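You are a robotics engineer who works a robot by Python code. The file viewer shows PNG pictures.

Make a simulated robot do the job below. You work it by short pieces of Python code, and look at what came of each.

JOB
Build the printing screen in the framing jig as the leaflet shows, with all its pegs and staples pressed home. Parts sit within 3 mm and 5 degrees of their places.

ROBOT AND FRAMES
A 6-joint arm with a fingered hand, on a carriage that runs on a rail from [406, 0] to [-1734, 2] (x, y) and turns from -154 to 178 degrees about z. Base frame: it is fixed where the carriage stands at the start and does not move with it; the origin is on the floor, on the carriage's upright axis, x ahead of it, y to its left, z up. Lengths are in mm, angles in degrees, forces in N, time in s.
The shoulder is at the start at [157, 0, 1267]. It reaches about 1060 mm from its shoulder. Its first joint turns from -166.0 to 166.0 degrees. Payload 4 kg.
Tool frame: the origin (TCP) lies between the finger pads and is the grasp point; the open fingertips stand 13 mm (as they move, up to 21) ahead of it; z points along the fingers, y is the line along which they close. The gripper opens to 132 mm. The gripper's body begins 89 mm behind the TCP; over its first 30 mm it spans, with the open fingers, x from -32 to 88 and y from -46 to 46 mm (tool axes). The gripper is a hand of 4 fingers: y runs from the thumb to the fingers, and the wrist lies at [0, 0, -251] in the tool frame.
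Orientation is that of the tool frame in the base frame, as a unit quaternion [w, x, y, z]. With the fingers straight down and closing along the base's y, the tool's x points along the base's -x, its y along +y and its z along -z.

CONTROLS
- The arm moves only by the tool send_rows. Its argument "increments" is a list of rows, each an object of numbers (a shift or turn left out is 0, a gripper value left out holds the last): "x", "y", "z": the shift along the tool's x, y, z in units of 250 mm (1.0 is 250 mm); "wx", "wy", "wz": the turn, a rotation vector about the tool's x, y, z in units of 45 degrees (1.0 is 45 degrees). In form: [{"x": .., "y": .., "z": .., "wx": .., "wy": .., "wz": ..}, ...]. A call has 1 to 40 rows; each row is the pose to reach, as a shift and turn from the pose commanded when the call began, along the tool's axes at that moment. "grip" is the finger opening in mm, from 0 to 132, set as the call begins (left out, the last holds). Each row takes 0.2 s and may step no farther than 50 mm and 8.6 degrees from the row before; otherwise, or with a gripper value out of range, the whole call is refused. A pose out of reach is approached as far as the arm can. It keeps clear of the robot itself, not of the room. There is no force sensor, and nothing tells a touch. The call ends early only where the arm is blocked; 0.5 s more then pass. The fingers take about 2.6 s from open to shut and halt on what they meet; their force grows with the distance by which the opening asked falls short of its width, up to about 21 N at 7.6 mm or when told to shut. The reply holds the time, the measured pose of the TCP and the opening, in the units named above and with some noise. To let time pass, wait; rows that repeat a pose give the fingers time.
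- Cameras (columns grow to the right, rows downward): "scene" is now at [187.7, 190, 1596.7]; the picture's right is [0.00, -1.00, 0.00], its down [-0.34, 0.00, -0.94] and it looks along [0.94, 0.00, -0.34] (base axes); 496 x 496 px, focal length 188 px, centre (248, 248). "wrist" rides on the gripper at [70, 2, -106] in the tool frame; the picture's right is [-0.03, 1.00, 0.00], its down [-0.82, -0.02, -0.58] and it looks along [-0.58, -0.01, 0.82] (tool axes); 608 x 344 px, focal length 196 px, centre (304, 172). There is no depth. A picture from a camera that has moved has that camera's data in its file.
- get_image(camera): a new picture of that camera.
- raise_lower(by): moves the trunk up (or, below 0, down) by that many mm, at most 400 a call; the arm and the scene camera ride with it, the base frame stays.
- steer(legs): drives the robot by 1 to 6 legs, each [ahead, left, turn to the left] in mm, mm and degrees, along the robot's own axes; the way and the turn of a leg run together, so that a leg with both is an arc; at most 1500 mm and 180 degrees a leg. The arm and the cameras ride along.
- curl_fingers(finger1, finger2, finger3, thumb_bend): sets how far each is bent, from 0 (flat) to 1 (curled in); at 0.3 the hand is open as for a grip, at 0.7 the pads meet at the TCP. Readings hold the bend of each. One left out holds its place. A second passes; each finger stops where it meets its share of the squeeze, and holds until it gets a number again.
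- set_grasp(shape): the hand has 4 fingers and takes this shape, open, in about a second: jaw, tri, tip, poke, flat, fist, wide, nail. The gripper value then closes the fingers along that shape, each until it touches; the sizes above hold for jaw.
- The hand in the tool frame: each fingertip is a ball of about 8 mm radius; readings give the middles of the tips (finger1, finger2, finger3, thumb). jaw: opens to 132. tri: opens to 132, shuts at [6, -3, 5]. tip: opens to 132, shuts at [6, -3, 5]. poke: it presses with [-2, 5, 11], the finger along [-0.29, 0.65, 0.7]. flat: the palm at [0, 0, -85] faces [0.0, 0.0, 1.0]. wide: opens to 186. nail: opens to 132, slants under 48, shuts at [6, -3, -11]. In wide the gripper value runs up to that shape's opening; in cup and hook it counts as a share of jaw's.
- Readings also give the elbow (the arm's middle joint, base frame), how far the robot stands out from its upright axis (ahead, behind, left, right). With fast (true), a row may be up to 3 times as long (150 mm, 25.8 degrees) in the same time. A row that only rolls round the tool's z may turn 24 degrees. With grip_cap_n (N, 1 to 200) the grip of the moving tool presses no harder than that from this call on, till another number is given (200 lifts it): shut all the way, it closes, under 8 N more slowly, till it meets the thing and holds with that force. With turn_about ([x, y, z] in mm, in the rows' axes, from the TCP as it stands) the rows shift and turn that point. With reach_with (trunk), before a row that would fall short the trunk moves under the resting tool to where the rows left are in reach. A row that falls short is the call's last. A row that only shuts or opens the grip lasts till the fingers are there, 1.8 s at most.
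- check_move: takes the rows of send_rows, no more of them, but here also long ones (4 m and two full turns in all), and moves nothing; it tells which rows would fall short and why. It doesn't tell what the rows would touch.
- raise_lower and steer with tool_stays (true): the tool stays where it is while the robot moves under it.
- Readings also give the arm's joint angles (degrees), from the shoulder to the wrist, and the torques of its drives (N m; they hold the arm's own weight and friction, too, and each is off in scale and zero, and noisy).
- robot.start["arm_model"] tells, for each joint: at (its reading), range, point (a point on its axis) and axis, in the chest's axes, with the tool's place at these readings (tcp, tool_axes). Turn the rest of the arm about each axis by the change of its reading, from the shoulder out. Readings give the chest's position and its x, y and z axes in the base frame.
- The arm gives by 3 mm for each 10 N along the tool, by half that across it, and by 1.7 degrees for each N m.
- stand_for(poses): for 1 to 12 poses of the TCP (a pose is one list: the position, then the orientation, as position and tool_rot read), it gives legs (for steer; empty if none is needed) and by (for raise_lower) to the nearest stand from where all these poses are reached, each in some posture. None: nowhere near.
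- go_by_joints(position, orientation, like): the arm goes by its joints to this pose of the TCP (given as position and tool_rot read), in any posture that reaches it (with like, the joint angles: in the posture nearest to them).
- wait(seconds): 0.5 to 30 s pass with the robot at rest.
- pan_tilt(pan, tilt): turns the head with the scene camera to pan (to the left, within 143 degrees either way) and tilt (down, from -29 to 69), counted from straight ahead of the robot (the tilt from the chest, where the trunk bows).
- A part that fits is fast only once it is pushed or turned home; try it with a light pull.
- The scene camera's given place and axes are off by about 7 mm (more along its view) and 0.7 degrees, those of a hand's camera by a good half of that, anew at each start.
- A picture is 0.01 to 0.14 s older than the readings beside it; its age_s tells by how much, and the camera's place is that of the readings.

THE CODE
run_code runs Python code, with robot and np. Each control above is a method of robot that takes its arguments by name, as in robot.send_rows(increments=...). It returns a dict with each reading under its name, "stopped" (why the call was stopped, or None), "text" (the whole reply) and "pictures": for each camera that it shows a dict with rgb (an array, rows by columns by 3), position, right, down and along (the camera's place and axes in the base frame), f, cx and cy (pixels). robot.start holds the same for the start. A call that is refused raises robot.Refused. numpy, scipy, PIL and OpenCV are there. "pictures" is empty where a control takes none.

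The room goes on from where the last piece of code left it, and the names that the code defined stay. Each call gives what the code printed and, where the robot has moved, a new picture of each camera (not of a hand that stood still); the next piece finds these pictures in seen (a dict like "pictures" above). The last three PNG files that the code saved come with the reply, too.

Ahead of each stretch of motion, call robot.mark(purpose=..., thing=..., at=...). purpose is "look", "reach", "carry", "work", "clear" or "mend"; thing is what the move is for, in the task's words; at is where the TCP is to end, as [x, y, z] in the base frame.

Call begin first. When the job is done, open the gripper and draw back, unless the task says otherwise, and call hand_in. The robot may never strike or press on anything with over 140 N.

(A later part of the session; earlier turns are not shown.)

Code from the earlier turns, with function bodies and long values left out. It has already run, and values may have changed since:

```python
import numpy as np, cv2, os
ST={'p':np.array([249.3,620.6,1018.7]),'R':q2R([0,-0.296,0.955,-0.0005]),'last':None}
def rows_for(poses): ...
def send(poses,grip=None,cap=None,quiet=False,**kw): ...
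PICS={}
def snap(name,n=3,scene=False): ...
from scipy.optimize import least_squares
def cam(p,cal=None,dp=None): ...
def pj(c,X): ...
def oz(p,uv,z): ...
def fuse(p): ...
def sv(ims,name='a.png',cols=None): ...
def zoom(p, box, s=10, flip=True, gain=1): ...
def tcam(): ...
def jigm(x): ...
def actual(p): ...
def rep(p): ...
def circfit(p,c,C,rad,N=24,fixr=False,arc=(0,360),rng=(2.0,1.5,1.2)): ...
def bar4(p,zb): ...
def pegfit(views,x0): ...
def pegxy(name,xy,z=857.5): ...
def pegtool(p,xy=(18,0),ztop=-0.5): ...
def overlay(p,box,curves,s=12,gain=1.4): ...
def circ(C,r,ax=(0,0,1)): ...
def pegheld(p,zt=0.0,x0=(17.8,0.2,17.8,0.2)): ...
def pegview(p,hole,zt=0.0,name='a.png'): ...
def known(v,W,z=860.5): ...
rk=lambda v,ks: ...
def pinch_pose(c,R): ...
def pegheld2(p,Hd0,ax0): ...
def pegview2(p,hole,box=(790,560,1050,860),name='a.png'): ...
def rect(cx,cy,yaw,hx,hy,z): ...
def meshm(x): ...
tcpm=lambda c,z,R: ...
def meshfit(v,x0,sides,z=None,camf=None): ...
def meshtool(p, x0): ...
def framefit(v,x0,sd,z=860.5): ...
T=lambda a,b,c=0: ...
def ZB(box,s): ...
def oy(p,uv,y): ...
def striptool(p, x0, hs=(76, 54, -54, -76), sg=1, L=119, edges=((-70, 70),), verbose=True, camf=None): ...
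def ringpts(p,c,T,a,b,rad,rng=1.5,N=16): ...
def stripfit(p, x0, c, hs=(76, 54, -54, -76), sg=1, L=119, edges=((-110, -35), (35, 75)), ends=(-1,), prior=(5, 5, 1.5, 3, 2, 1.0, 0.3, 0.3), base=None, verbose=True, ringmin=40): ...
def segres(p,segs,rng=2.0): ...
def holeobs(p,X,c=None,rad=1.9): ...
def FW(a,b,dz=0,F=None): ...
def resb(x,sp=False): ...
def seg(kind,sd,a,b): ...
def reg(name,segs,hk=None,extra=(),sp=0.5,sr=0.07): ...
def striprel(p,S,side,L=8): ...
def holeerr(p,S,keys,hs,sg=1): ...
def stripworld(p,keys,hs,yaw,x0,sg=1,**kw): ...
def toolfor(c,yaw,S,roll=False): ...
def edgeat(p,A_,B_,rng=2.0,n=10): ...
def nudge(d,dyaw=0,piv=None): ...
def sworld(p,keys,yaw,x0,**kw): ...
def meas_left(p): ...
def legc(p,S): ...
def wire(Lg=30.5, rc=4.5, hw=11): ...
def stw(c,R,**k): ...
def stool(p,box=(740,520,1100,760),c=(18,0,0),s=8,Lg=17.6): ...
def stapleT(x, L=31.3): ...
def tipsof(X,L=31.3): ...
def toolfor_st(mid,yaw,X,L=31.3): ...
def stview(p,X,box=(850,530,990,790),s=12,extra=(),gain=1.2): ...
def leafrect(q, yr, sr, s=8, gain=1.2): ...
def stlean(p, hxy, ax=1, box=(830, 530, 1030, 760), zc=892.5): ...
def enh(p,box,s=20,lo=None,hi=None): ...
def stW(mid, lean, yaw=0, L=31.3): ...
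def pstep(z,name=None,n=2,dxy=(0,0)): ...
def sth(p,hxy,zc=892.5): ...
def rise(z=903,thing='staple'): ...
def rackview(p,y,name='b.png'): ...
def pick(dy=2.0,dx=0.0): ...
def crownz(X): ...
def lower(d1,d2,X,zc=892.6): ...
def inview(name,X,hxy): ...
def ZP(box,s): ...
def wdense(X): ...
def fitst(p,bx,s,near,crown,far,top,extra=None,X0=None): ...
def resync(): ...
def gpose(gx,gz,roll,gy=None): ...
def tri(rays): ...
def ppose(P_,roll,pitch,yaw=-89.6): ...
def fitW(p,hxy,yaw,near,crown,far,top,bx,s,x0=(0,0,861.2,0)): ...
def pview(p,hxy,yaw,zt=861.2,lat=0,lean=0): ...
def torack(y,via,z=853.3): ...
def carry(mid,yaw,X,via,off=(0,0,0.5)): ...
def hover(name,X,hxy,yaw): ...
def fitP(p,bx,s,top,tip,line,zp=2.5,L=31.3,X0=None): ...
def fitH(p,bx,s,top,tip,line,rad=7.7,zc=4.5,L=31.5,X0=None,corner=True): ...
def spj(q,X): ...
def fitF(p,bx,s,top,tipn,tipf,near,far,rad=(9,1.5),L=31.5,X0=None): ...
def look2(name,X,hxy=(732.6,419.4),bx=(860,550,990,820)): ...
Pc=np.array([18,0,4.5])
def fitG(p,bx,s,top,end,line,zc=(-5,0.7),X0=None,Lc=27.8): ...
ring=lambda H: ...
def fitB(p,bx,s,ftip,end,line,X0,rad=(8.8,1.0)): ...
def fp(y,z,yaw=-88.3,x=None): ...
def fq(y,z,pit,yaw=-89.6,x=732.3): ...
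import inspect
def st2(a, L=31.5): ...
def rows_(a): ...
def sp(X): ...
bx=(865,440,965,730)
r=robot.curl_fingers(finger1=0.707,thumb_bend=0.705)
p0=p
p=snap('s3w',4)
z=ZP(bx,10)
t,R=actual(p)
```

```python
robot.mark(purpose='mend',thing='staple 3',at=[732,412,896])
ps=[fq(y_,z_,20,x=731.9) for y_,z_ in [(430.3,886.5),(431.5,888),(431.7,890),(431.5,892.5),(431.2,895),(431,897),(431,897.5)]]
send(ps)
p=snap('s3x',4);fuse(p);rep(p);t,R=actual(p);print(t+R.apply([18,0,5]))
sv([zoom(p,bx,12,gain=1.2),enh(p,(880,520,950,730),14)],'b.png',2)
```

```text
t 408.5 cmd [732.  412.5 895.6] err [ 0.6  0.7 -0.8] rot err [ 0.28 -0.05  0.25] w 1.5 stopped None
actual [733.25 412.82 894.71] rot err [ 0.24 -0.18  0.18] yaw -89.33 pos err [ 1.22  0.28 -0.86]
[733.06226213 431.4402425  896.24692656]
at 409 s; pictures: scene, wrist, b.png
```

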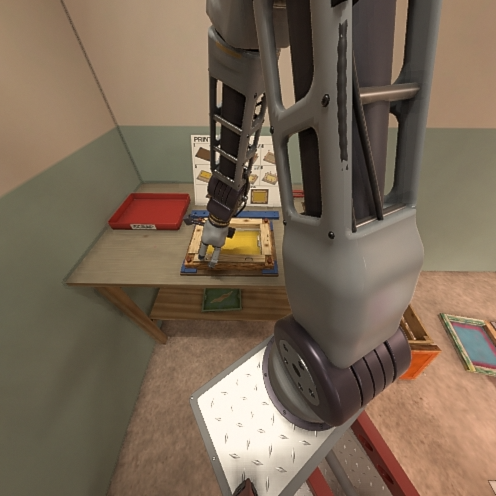

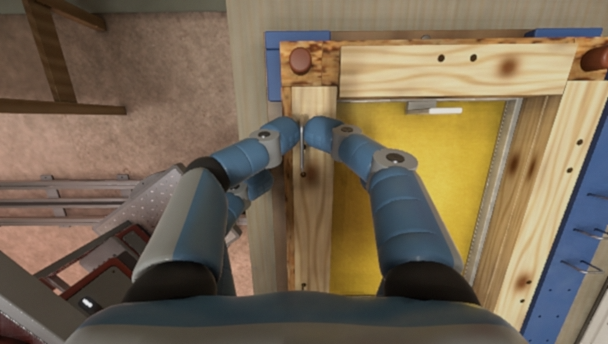

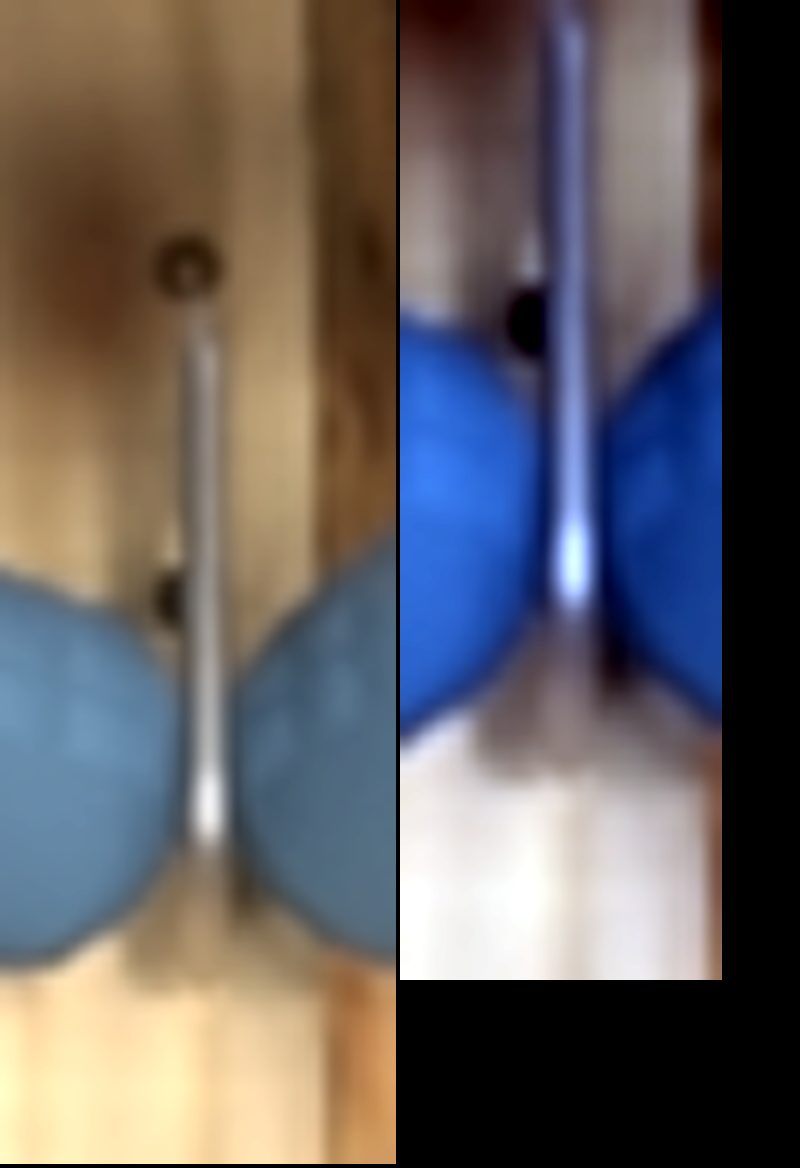

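```python
def st3(a,L=31.5):
    return st2(a,L)+[-0.5,0,0]
def fit3(p,bx,s,top,end,a0,r=4.5,tipz=None):
    z=ZP(bx,s);t,R=actual(p)
    def f(a):
        W_=st3([a[0],a[1],a[2],a[3],a[4],0]);q=pj(tcam(),W_);k=q[:,1].argmin()
        res=list((q[-1]-z(*top))/0.5)+list((q[k]-[0,1.5*196/125]-z(*end))/0.5)+[(a[1]+11-r)/1.0,(a[2]-r)/1.0]
        if tipz: res.append(((t+R.apply(W_[0]))[2]-tipz)/0.7)
        return res
    s_=least_squares(f,a0);W_=t+R.apply(st3(list(s_.x)+[0]));print(s_.x.round(1),np.round(s_.fun,1),'near',W_[0].round(1),'far',W_[-1].round(1),'crown',W_[300].round(1));return s_.x,W_
a,W_=fit3(p,bx,12,(200,285),(203,985),[-80,-6,5,0,0])
a,W_=fit3(p,bx,12,(200,285),(203,985),[-80,-6,5,0,0],tipz=870.3)
print(circfit(p,cam(p),(732.4,397.4,870.3),2.3,fixr=True),oz(p,ZP(bx,12)(187,600),870.3))
```

```text
[-86.8  -5.7   5.3  -0.7   0.7] [-0.  -1.3  0.   1.3  0.8  0.8] near [732.4 414.1 870.5] far [732.4 405.3 890.7] crown [732.4 438.6 893.2]
[-86.6  -5.8   5.3  -0.7   0.7] [-0.  -1.4  0.   1.4  0.7  0.8  0.1] near [732.4 414.1 870.3] far [732.4 405.3 890.5] crown [732.4 438.5 893.1]
(array([732.88, 398.07,   2.28]), 24, 0.11) [733.12853826 420.0795314  870.3       ]
at 409 s; pictures: none, as the robot has not moved
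```

```python
ps=[fq(y_,z_,20,x=x_) for x_,y_,z_ in [(732.4,431.8,898.3),(732.6,432.7,899.2),(732.6,433.4,899.7)]]
send(ps)
p=snap('s3y',4);fuse(p);rep(p);t,R=actual(p);print(t+R.apply([18,0,5]))
sv([zoom(p,bx,12,gain=1.2),enh(p,(880,520,950,730),14)],'b.png',2)
```

```text
t 409.5 cmd [732.7 414.9 897.8] err [1.1 3.  0. ] rot err [ 0.28 -0.05  0.25] w 1.5 stopped None
actual [734.16 416.61 897.52] rot err [ 0.22 -0.13  0.21] yaw -89.32 pos err [ 1.43  1.67 -0.25]
[733.95945353 435.2328032  899.05254102]
at 410 s; pictures: scene, wrist, b.png
```

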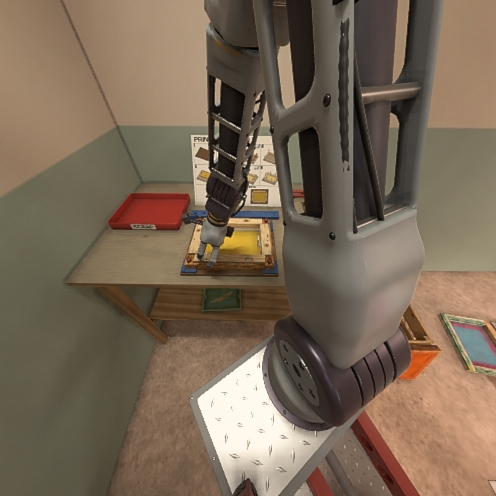

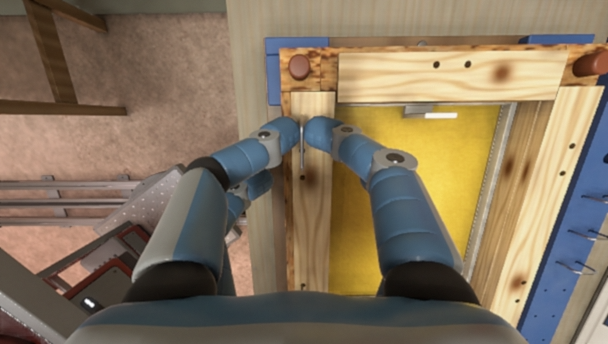

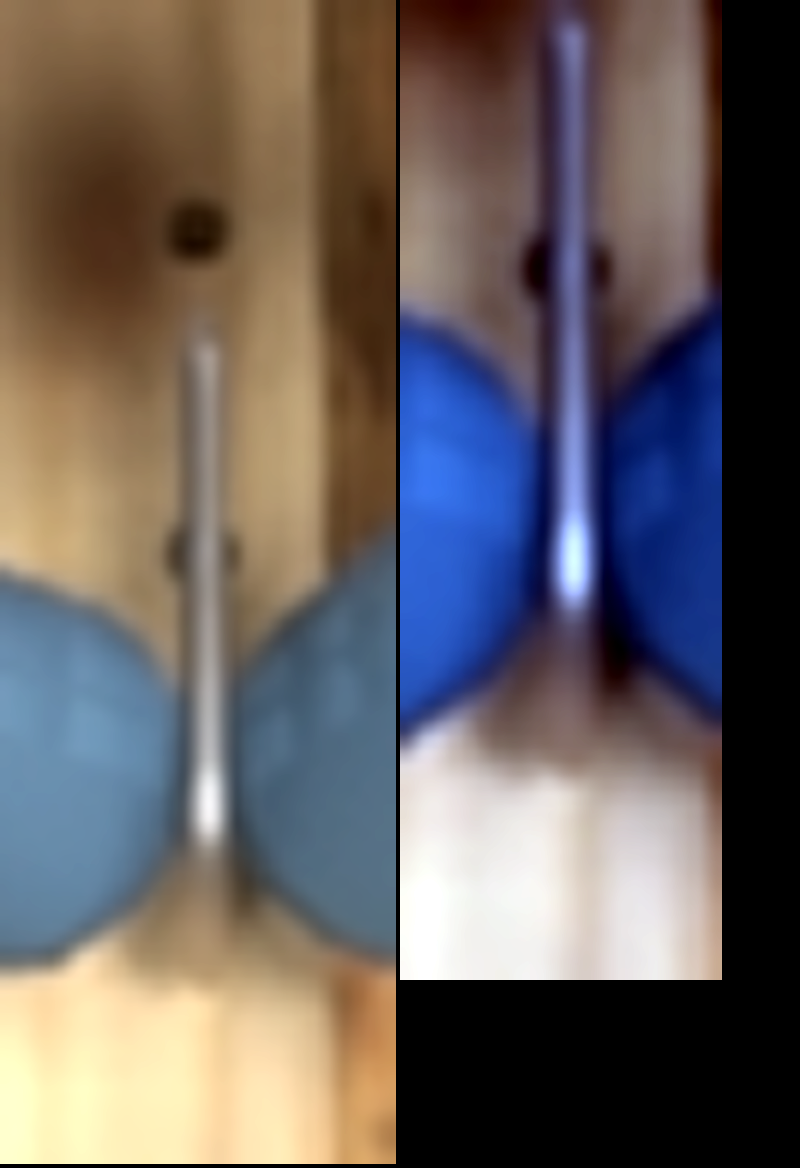

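```python
a,W_=fit3(p,bx,12,(202,305),(205,985),[-80,-6,5,0,0])
print(circfit(p,cam(p),(732.4,397.4,870.3),2.3,fixr=True),oz(p,ZP(bx,12)(203,553),870.3))
sv([zoom(PICS['s3x'],(880,480,940,730),12,gain=1.4),zoom(p,(880,480,940,730),12,gain=1.4)],'b.png',2)
print(robot.check_move(increments=rows_for([fq(412,891,15,x=732),fq(410,889,0,x=732)]))['text'][:200])
```

```text
[-83.4  -6.4   4.7  -0.8   0.7] [-0.  -0.2  0.   0.2  0.1  0.2] near [733.1 419.2 871.4] far [733.1 409.2 891. ] crown [733.2 442.3 895.5]
(array([733.04, 398.4 ,   2.13]), 24, 0.2) [732.92911015 420.38759305 870.3       ]
every row is in reach
fingertips at the last pose, as now bent (base frame): [[740.0, 410.0, 889.0], [782.0, 375.0, 889.0], [702.0, 374.0, 888.0], [724.0, 411.0, 889.0]]
at 410 s; pictures: scene, wrist, b.png
```

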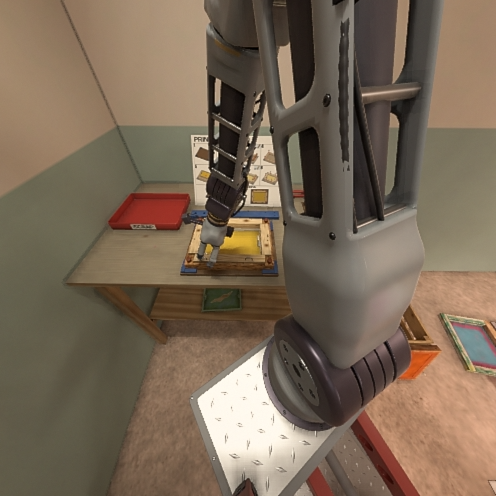

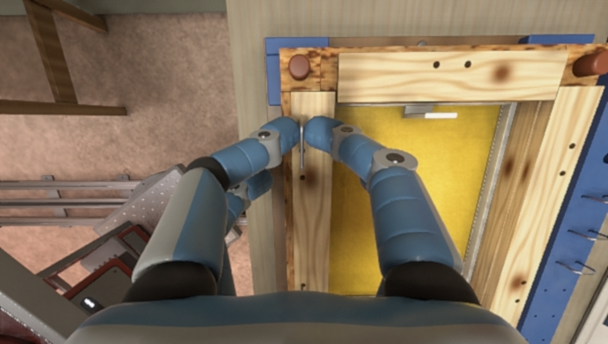

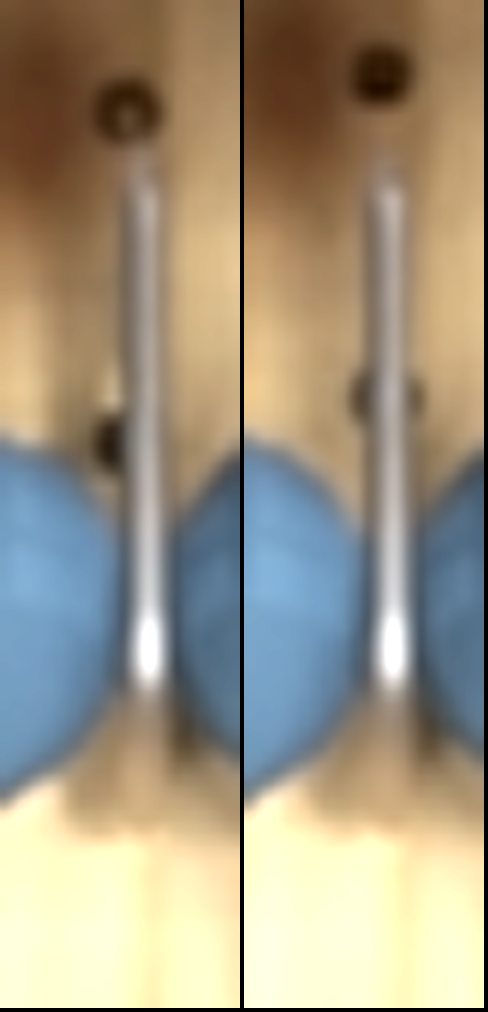

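```python
ps=[fq(y_,z_,p_,x=732.5) for y_,z_,p_ in [(433.6,900,24),(433.8,900.3,31),(434,900.3,38),(434.2,900.3,44),(434.3,900.3,47)]]
print(robot.check_move(increments=rows_for(ps))['text'][:100])
send(ps)
p=snap('s3z',4);fuse(p);rep(p);t,R=actual(p);print(t+R.apply([18,0,5]),ST['last']['joint angles'])
sv([zoom(p,bx,12,gain=1.2),enh(p,(880,520,950,730),14)],'b.png',2)
```

```text
every row is in reach
fingertips at the last pose, as now bent (base frame): [[740.0, 435.0, 900.0],
t 411.5 cmd [732.6 418.7 890.2] err [ 0.7 -0.  -0.2] rot err [ 0.15 -0.31 -0.09] w 1.5 stopped None
actual [733.74 418.9  890.11] rot err [ 0.06 -0.37 -0.12] yaw -89.13 pos err [ 1.11  0.17 -0.1 ]
[733.58106634 434.82326316 899.8757363 ] [21.4, 29.2, 0.0, 143.8, 96.9, 45.7, -81.3]
at 412 s; pictures: scene, wrist, b.png
```

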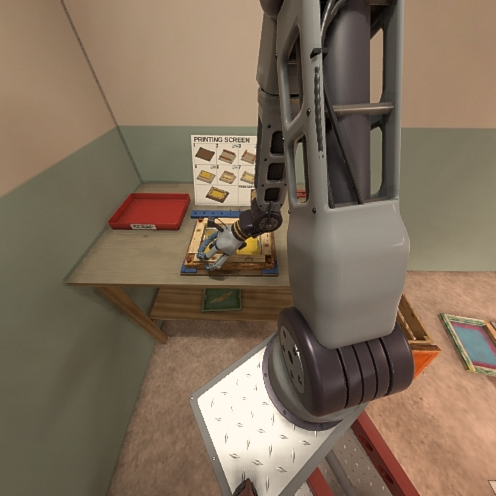

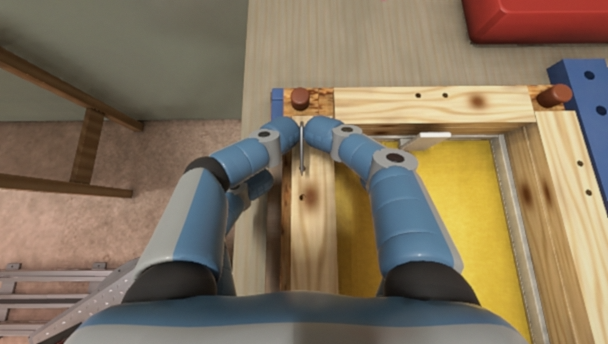

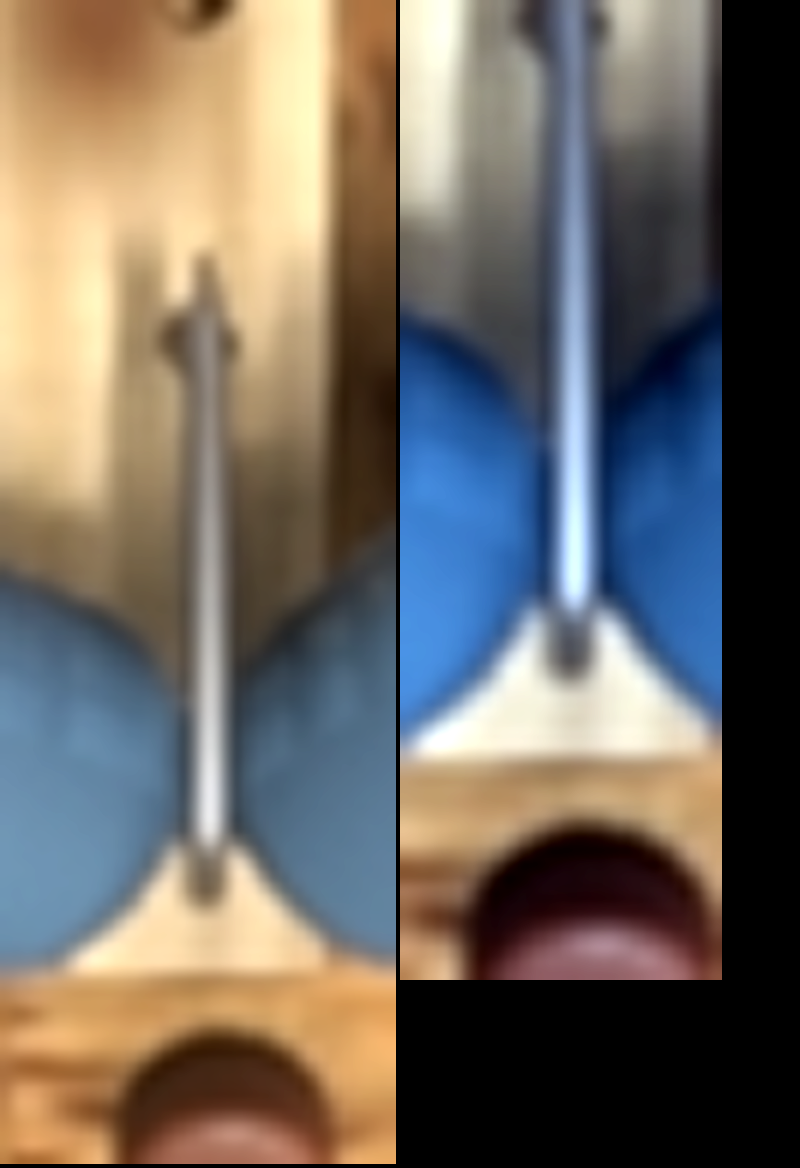

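```python
a,W_=fit3(p,bx,12,(205,255),(205,908),[-100,-6,5,0,0])
print(circfit(p,cam(p),(732.4,397.4,870.3),2.3,fixr=True),oz(p,ZP(bx,12)(200,342),870.3))
z=ZP(bx,12);v1=z(0,0)[1]
for d in [4,5,6,7]:
  print(d,[(pit,)+tuple(int(v) for v in (lambda q:((v1-q[-1,1])*12,(v1-q[:,1].min()+1.5*196/125)*12))(pj(tcam(),st3([pit,-6.5,d,0,0,0])))) for pit in (-80,-85,-90,-95,-100,-105,-110,-115)])
```

```text
[-105.6   -7.     5.4   -0.8    0.8] [ 0.   0.6  0.  -0.2 -0.5  0.9] near [732.7 421.9 870.8] far [732.6 410.5 889.6] crown [732.8 443.  896.7]
(array([732.84, 398.05,   2.29]), 22, 0.21) [732.76494213 419.79098751 870.3       ]
4 [(-80, 314, 986), (-85, 291, 967), (-90, 270, 947), (-95, 252, 927), (-100, 237, 907), (-105, 226, 886), (-110, 217, 866), (-115, 213, 854)]
5 [(-80, 326, 1002), (-85, 304, 983), (-90, 284, 964), (-95, 267, 945), (-100, 254, 925), (-105, 243, 904), (-110, 235, 884), (-115, 231, 874)]
6 [(-80, 338, 1019), (-85, 317, 1000), (-90, 299, 982), (-95, 283, 963), (-100, 270, 943), (-105, 260, 922), (-110, 253, 902), (-115, 250, 894)]
7 [(-80, 350, 1035), (-85, 330, 1018), (-90, 313, 999), (-95, 298, 981), (-100, 286, 961), (-105, 277, 941), (-110, 271, 921), (-115, 269, 914)]
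at 412 s; pictures: none, as the robot has not moved
```

```python
robot.mark(purpose='mend',thing='staple 3',at=[732,402,890])
ps=[fq(y_,z_,p_,x=732.5) for y_,z_,p_ in [(433,900.2,47),(431.8,899.6,47),(431,898.2,47),(430,897.3,47),(428,897.4,47),(425,897.8,46),(422,898,44.5),(419.5,898,43),(418.5,897.8,42)]]
print(robot.check_move(increments=rows_for(ps))['text'][:30])
send(ps)
p=snap('s3A',4);fuse(p);rep(p);t,R=actual(p);print(t+R.apply([18,0,5]),ST['last']['joint angles'])
sv([zoom(p,bx,12,gain=1.2),enh(p,(880,520,950,730),14)],'b.png',2)
```

```text
every row is in reach
fingerti
t 413.7 cmd [732.6 402.1 889.1] err [ 0.3  0.6 -0.5] rot err [ 0.02 -0.23 -0.14] w 1.5 stopped None
actual [733.38 402.37 888.78] rot err [ 0.02 -0.28 -0.16] yaw -89.37 pos err [ 0.76  0.26 -0.32]
[733.26500075 419.09289071 897.11629129] [21.6, 26.8, 0.0, 144.1, 93.0, 40.8, -77.1]
at 414 s; pictures: scene, wrist, b.png
```

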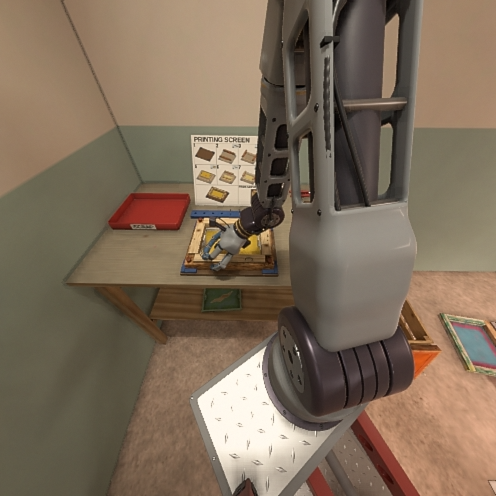

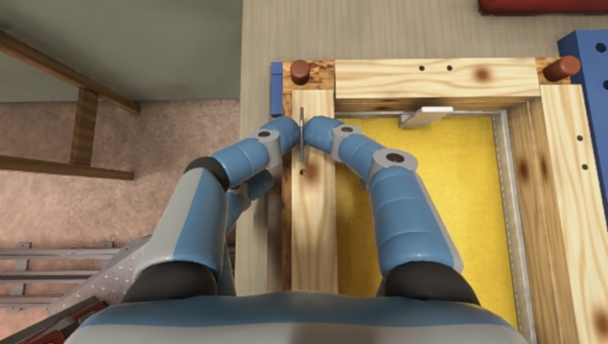

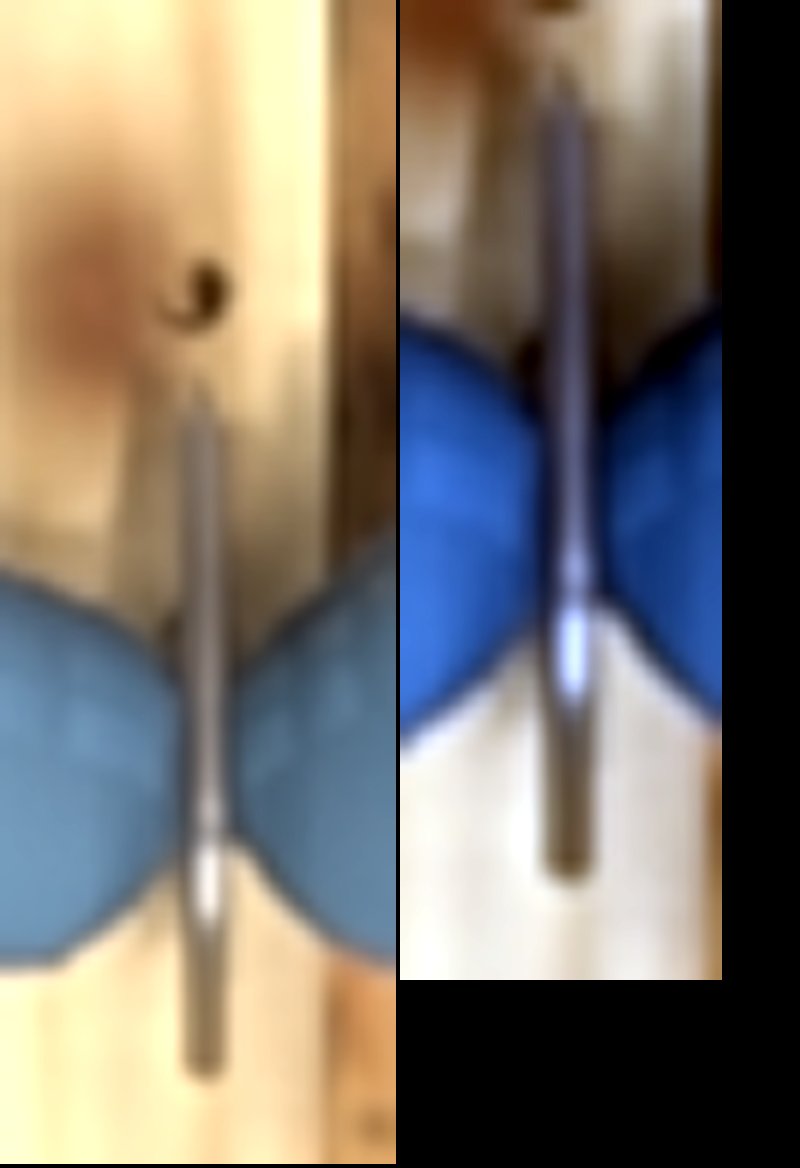

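```python
def fit4(p,bx,s,top,end,a0,u=-6.7):
    z=ZP(bx,s);t,R=actual(p)
    def f(a):
        W_=st3([a[0],a[1],a[2],a[3],a[4],0]);q=pj(tcam(),W_);k=q[:,1].argmin()
        return list((q[-1]-z(*top))/0.5)+list((q[k]-[0,1.5*196/125]-z(*end))/0.5)+[(a[1]-u)/0.3]
    s_=least_squares(f,a0);W_=t+R.apply(st3(list(s_.x)+[0]));print(s_.x.round(1),np.round(s_.fun,1),'near',W_[0].round(1),'far',W_[-1].round(1),'crown',W_[300].round(1));return s_.x,W_
a,W_=fit4(p,bx,12,(198,378),(203,1082),[-80,-6,8,0,0])
print(circfit(p,cam(p),(732.4,397.4,870.3),2.3,fixr=True))
```

```text
[-87.7  -6.7  11.   -0.6   0.5] [-0.  -0.3  0.   0.2  0.1] near [732.8 416.8 870.1] far [732.7 401.4 885.9] crown [732.7 431.6 900.1]
(array([732.9 , 398.46,   2.29]), 21, 0.18)
at 414 s; pictures: none, as the robot has not moved
```

```python
ps=[fq(y_,z_,p_,x=732.5) for y_,z_,p_ in [(416.5,897.8,41),(414,897.5,39),(411.8,896.8,36),(410,895.7,32),(409,894.3,28),(408.7,893,25),(408.7,892.5,24)]]
print(robot.check_move(increments=rows_for(ps))['text'][:30])
send(ps)
p=snap('s3B',4);fuse(p);rep(p);t,R=actual(p);print(t+R.apply([18,0,5]),ST['last']['joint angles'])
bx=(865,480,965,790)
sv([zoom(p,bx,11,gain=1.2),enh(p,(880,520,950,760),14)],'b.png',2)
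```

```text
every row is in reach
fingerti
t 415.5 cmd [732.6 390.4 889.3] err [0.3 0.4 0.4] rot err [ 0.26 -0.11 -0.26] w 1.5 stopped None
actual [733.9  391.33 890.01] rot err [ 0.26 -0.18 -0.18] yaw -89.67 pos err [1.27 0.9  0.72]
[733.82431602 409.7911391  892.84256306] [12.8, 20.5, 0.0, 141.0, 69.4, 24.0, -44.3]
at 416 s; pictures: scene, wrist, b.png
```

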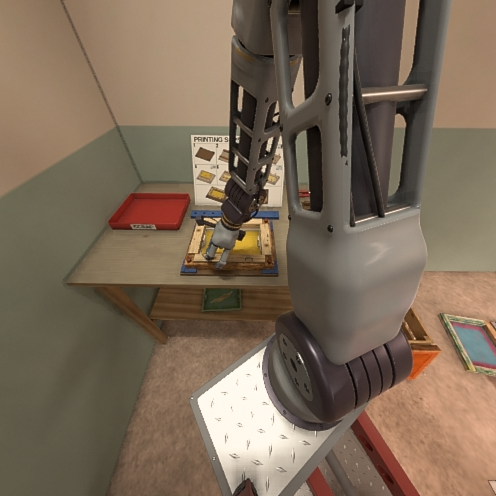

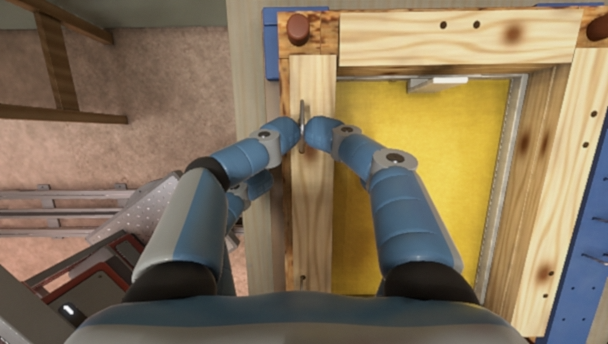

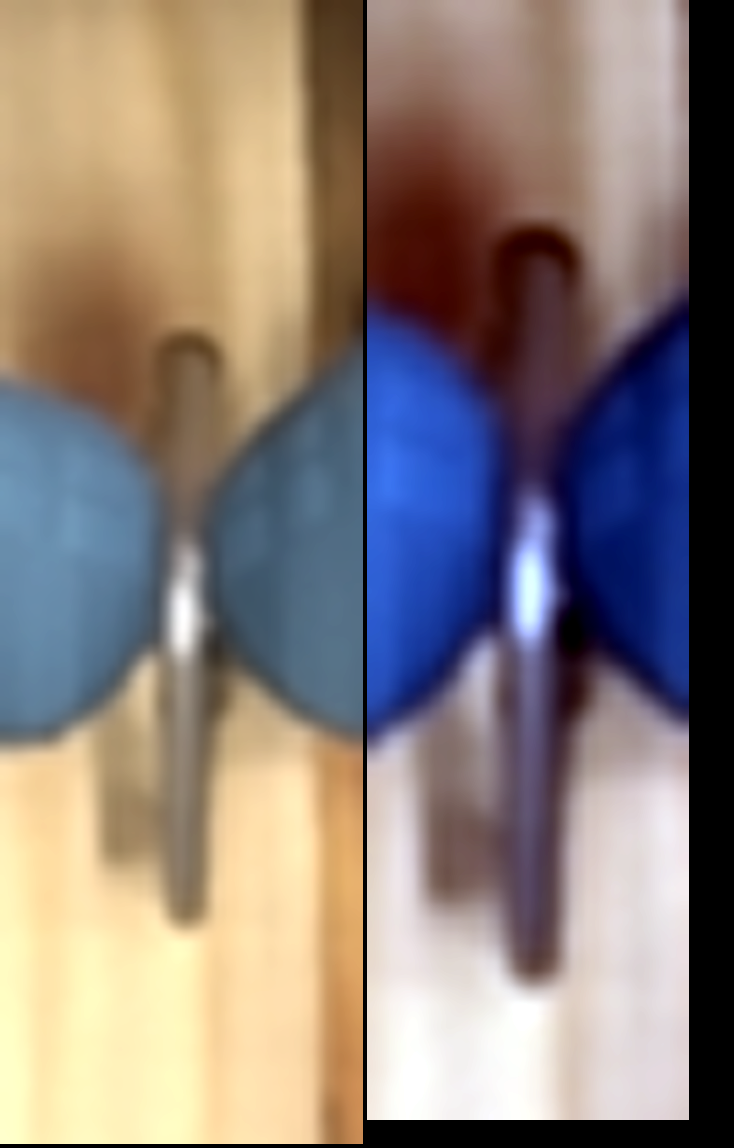

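```python
z=ZP(bx,11);print(cam(p)[0].round(1))
for zz in (893,896,899):print(zz,oz(p,z(183,600),zz).round(1),oz(p,z(186,927),zz-3).round(1))
print(oz(p,z(188,362),870.3).round(1),oz(p,z(192,690),870.3).round(1))
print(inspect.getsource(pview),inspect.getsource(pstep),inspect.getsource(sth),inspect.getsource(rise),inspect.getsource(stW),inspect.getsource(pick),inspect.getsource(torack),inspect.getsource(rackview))
```

```text
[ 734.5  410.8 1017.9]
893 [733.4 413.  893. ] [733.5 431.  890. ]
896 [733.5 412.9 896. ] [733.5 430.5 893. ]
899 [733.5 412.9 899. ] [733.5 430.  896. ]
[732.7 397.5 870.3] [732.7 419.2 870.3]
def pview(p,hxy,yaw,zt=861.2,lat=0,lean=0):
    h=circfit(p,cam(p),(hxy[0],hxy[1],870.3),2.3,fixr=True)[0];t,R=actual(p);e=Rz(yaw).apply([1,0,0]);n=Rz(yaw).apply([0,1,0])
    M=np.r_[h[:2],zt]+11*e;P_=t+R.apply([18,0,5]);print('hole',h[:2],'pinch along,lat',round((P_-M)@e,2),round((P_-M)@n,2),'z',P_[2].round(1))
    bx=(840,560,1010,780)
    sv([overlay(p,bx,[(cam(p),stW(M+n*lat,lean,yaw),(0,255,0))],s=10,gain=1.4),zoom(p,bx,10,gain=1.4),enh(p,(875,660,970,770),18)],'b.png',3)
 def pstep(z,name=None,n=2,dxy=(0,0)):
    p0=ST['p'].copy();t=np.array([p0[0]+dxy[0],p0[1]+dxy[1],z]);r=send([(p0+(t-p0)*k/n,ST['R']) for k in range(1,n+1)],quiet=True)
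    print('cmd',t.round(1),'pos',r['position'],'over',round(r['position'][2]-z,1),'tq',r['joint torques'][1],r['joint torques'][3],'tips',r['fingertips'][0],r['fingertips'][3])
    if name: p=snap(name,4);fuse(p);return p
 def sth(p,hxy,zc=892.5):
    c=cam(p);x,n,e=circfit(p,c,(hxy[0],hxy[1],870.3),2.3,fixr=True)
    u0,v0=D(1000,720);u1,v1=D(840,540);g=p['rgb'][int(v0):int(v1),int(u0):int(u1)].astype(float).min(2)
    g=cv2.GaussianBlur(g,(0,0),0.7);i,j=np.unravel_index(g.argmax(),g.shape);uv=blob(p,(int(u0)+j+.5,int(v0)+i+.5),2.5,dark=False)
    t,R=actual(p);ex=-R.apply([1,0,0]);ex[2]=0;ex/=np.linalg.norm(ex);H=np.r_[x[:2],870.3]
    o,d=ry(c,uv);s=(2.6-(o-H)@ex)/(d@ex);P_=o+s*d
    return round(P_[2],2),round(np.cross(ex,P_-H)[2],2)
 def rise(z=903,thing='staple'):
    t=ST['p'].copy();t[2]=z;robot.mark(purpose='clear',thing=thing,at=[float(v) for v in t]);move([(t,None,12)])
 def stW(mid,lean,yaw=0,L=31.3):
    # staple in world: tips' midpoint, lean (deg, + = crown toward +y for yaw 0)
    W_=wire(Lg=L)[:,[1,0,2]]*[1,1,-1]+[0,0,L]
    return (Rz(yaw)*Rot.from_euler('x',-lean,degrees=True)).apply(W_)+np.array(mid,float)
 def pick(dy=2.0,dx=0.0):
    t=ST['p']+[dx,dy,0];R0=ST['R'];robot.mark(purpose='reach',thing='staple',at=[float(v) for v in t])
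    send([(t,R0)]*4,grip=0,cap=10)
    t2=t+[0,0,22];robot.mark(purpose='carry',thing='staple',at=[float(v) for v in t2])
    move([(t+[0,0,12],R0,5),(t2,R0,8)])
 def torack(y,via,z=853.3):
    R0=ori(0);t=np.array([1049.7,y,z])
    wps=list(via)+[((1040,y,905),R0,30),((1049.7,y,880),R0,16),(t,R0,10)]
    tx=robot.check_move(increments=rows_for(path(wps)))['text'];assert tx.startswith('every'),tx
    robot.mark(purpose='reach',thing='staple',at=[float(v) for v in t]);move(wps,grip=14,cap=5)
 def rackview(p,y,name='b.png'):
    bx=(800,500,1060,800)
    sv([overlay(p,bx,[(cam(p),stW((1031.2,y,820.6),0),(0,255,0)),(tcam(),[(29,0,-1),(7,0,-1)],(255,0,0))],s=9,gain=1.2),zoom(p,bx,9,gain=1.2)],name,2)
at 416 s; pictures: none, as the robot has not moved
```

```python
ps=[fq(y_,z_,p_,x=x_) for x_,y_,z_,p_ in [(732,407.3,892.5,22),(731.7,405.7,892.2,19),(731.5,404.4,891.5,15),(731.4,403.6,890.3,11),(731.4,403.4,889,7),(731.4,403.6,887.8,3),(731.4,404,887,0)]]
print(robot.check_move(increments=rows_for(ps))['text'][:30])
send(ps)
p=snap('s3C',4);fuse(p);rep(p);t,R=actual(p);print(t+R.apply([18,0,5]),ST['last']['joint angles'])
pview(p,(732.4,419.4),-90)
```

```text
every row is in reach
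fingerti
t 417.4 cmd [731.5 386.  891.5] err [0.3 0.7 0.9] rot err [ 0.24 -0.08  0.09] w 1.5 stopped None
actual [732.37 386.6  892.19] rot err [ 0.21 -0.13  0.18] yaw -89.42 pos err [0.85 0.6  0.69]
[732.20083083 404.62144934 887.25730058] [-0.7, 20.6, 0.0, 133.1, 0.3, 26.0, 34.2]
hole [732.39 419.44] pinch along,lat 3.82 -0.19 z 887.3
at 417 s; pictures: scene, wrist, b.png
```

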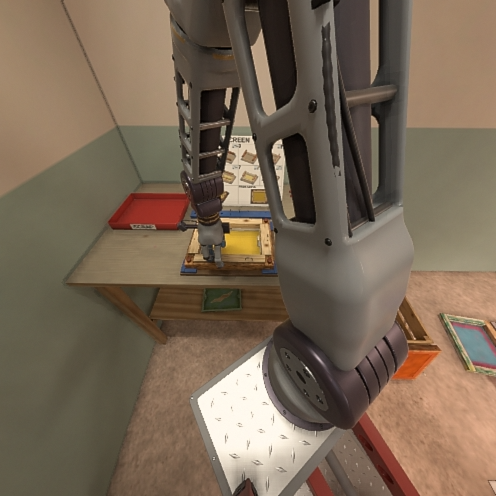

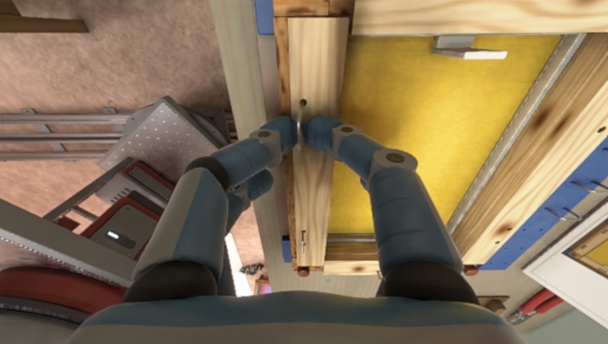

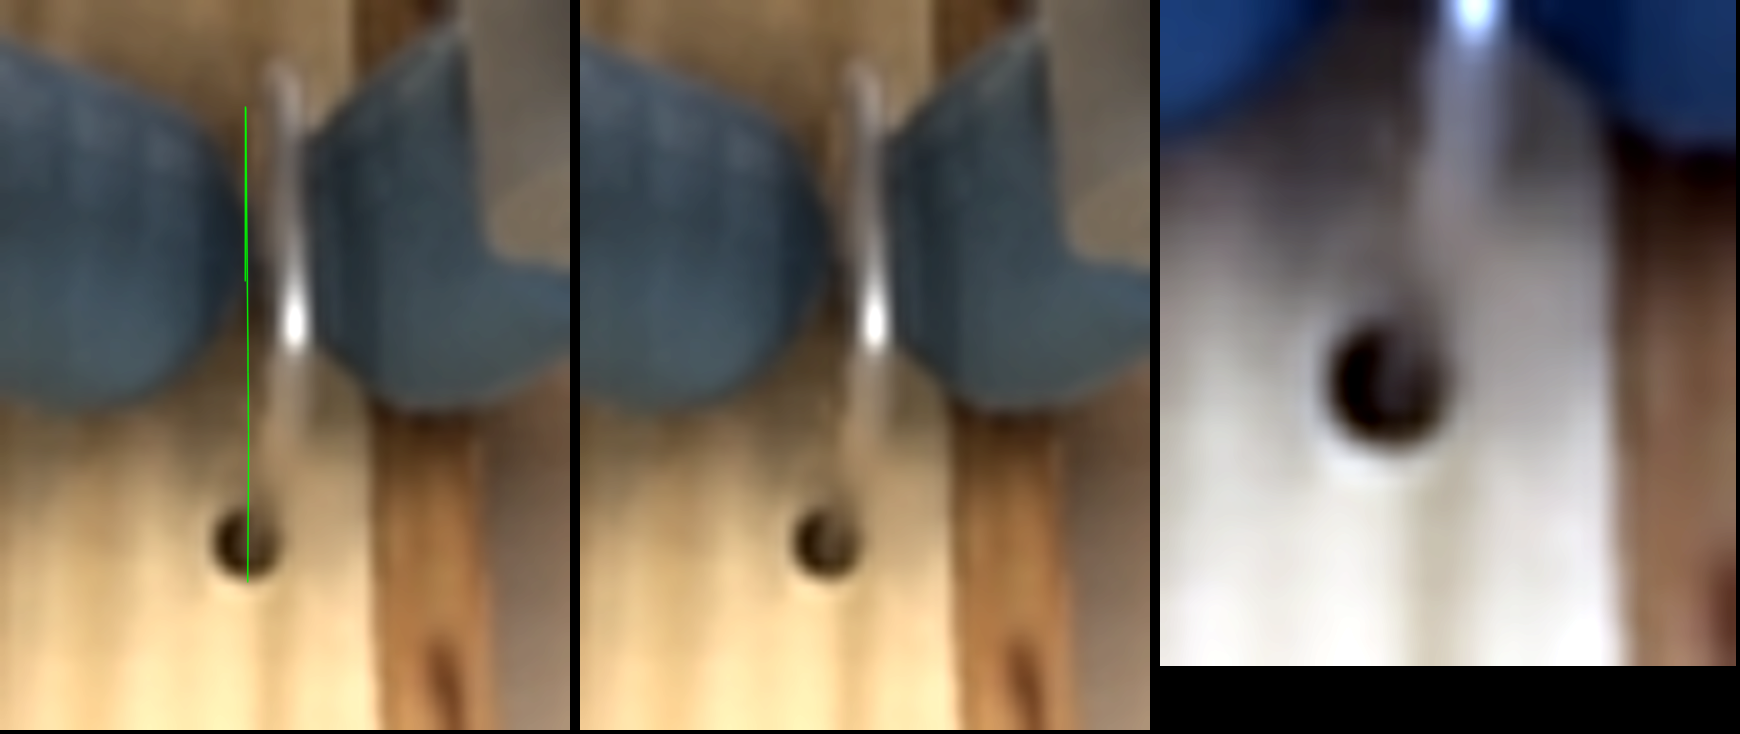

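```python
print(sth(p,(732.4,419.4)))
print([k for k in PICS if k.startswith('s2')])
bx=(840,560,1010,780)
sv([overlay(p,bx,[(cam(p),stW((732.9,408.4,z_),-6,-90),c)],s=10,gain=1.4) for z_,c in [(861.2,(0,255,0)),(864,(255,0,0)),(866.3,(255,255,0))]],'b.png',3)
```

```text
(np.float64(901.28), np.float64(-2.48))
['s2', 's2a', 's2b', 's2c', 's2d', 's2e', 's2f', 's2g', 's2h', 's2i', 's2j', 's2k', 's2l', 's2m', 's2n', 's2o', 's2p']
at 417 s; pictures: b.png
```

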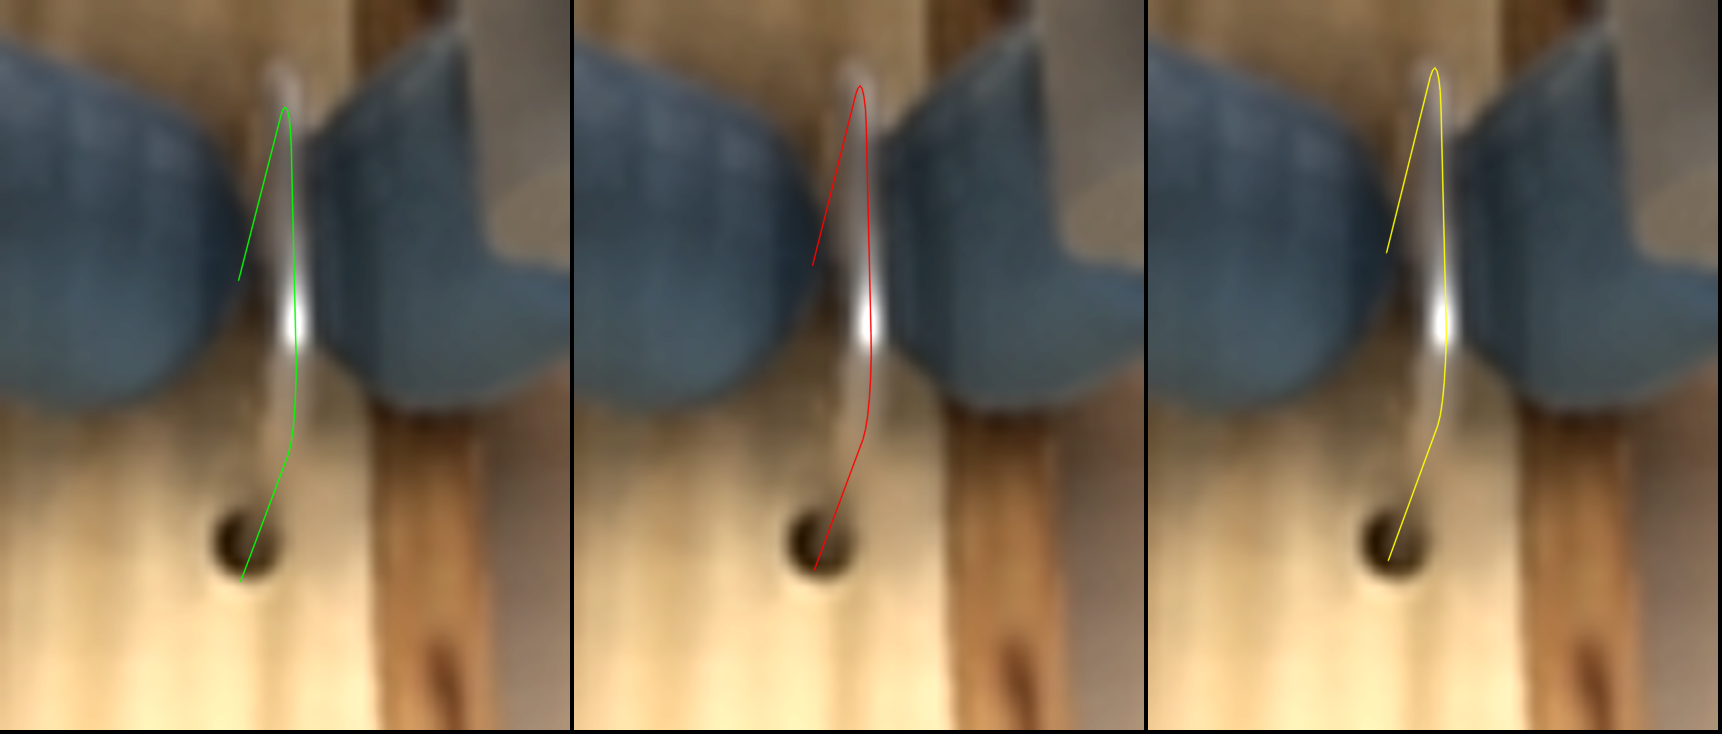

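```python
ims=[]
for k in ['s2h','s2i','s2j','s2k','s2l','s2m','s2n','s2o','s2p','s3C']:
    q=PICS[k]
    if 'dp' not in q: fuse(q)
    hy=419.4 if k[1]=='3' else 289.5
    try:
        h=circfit(q,cam(q),(732.4,hy,870.3),2.3,fixr=True)[0]
    except Exception as e: h=np.array([732.4,hy])
    t,R=actual(q);print(k,t.round(1),h[:2],sth(q,(732.4,hy)))
    ims.append(overlay(q,(880,540,965,790),[(cam(q),stW((h[0]+6,h[1]-11,861.2),0,-90),(0,255,0))],s=7,gain=1.4))
sv(ims[:9],'a.png',9);sv(ims[-4:],'b.png',4)
```

```text
s2h [735.3 261.2 894.2] [732.01 290.08] (np.float64(899.87), np.float64(0.88))
s2i [736.  261.1 891.7] [732.38 289.49] (np.float64(919.14), np.float64(1.74))
s2j [736.7 260.8 897.3] [732.24 289.55] (np.float64(918.53), np.float64(-0.26))
s2k [732.5 261.5 906.2] [731.22 290.06] (np.float64(902.88), np.float64(2.62))
s2l [733.6 260.8 902.8] [732.47 289.5 ] (np.float64(851.69), np.float64(-6.9))
s2m [733.7 261.7 899.5] [732.02 290.19] (np.float64(845.08), np.float64(-6.72))
s2n [733.5 262.  892.8] [731.31 289.83] (np.float64(837.62), np.float64(1.24))
s2o [734.9 262.1 888.6] [732.06 289.92] (np.float64(828.82), np.float64(1.01))
s2p [732.5 260.6 906.6] [731.2  289.54] (np.float64(857.09), np.float64(9.84))
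s3C [732.4 386.6 892.2] [732.39 419.44] (np.float64(901.28), np.float64(-2.48))
at 417 s; pictures: a.png, b.png
```

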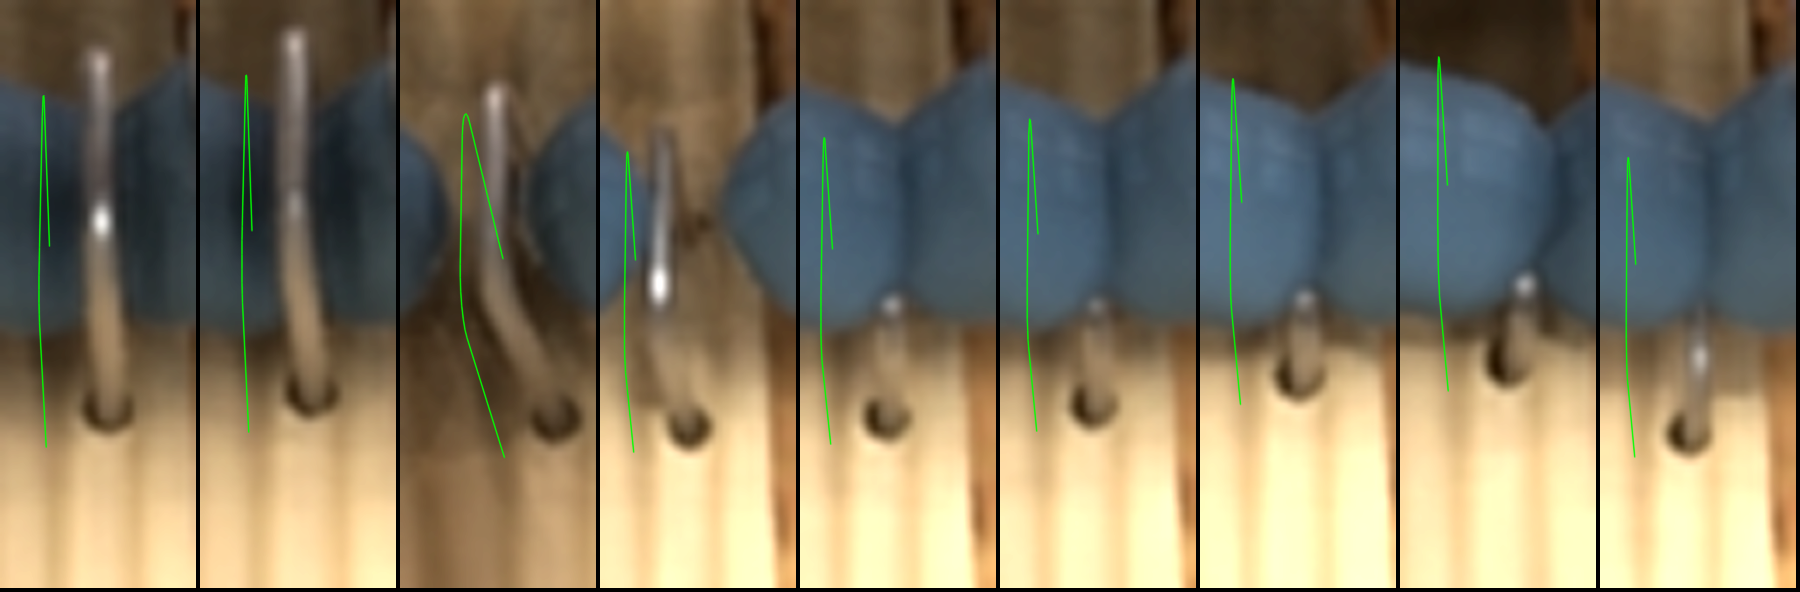

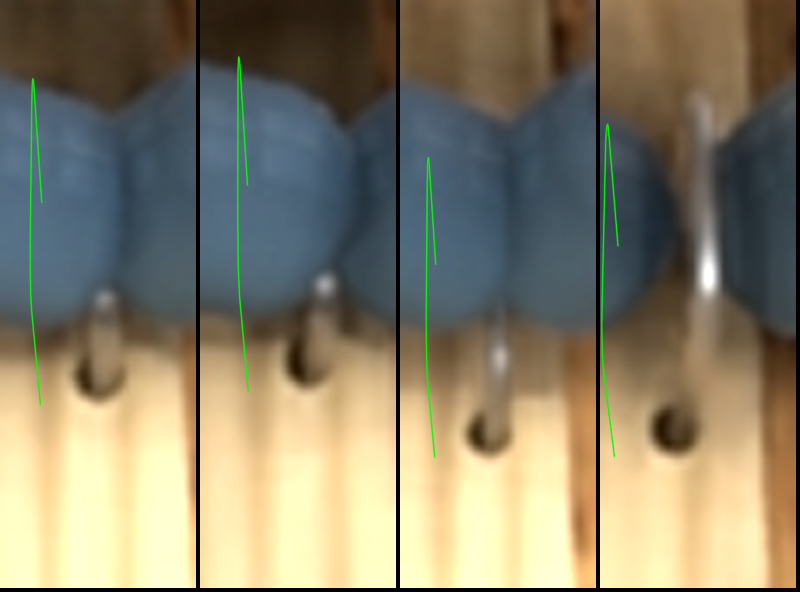

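```python
R0=ST['R'];p0=ST['p'].copy()
tgt=np.array([732.0,389.6,905.3])
robot.mark(purpose='reach',thing='staple 3',at=[float(v) for v in tgt])
ps=[(p0+[-0.3,1,0],R0),(p0+[-0.6,2.2,0.3],R0),(p0+[-0.7,3.2,2],R0),(p0+[-0.7,3.6,5],R0),(p0+[-0.6,3.6,8.5],R0),(p0+[0,3.6,11.5],R0),(tgt,R0)]
send(ps,grip=7.5,cap=200)
p=snap('s3D',4);fuse(p);rep(p);print(ST['last']['fingertips'])
pview(p,(732.4,419.4),-90)
```

```text
t 419.3 cmd [732.  389.6 905.3] err [ 0.1  0.7 -1.2] rot err [ 0.24 -0.08  0.09] w 7.6 stopped None
actual [732.18 390.47 903.92] rot err [ 0.27 -0.14  0.13] yaw -89.47 pos err [ 0.18  0.87 -1.38]
[[18.7, 11.2, 4.4], [-18.8, 12.5, 5.0], [-18.1, -12.0, 4.2], [18.4, -11.8, 5.1]]
hole [732.28 420.42] pinch along,lat 0.93 -0.25 z 899.0
at 419 s; pictures: scene, wrist, b.png
```

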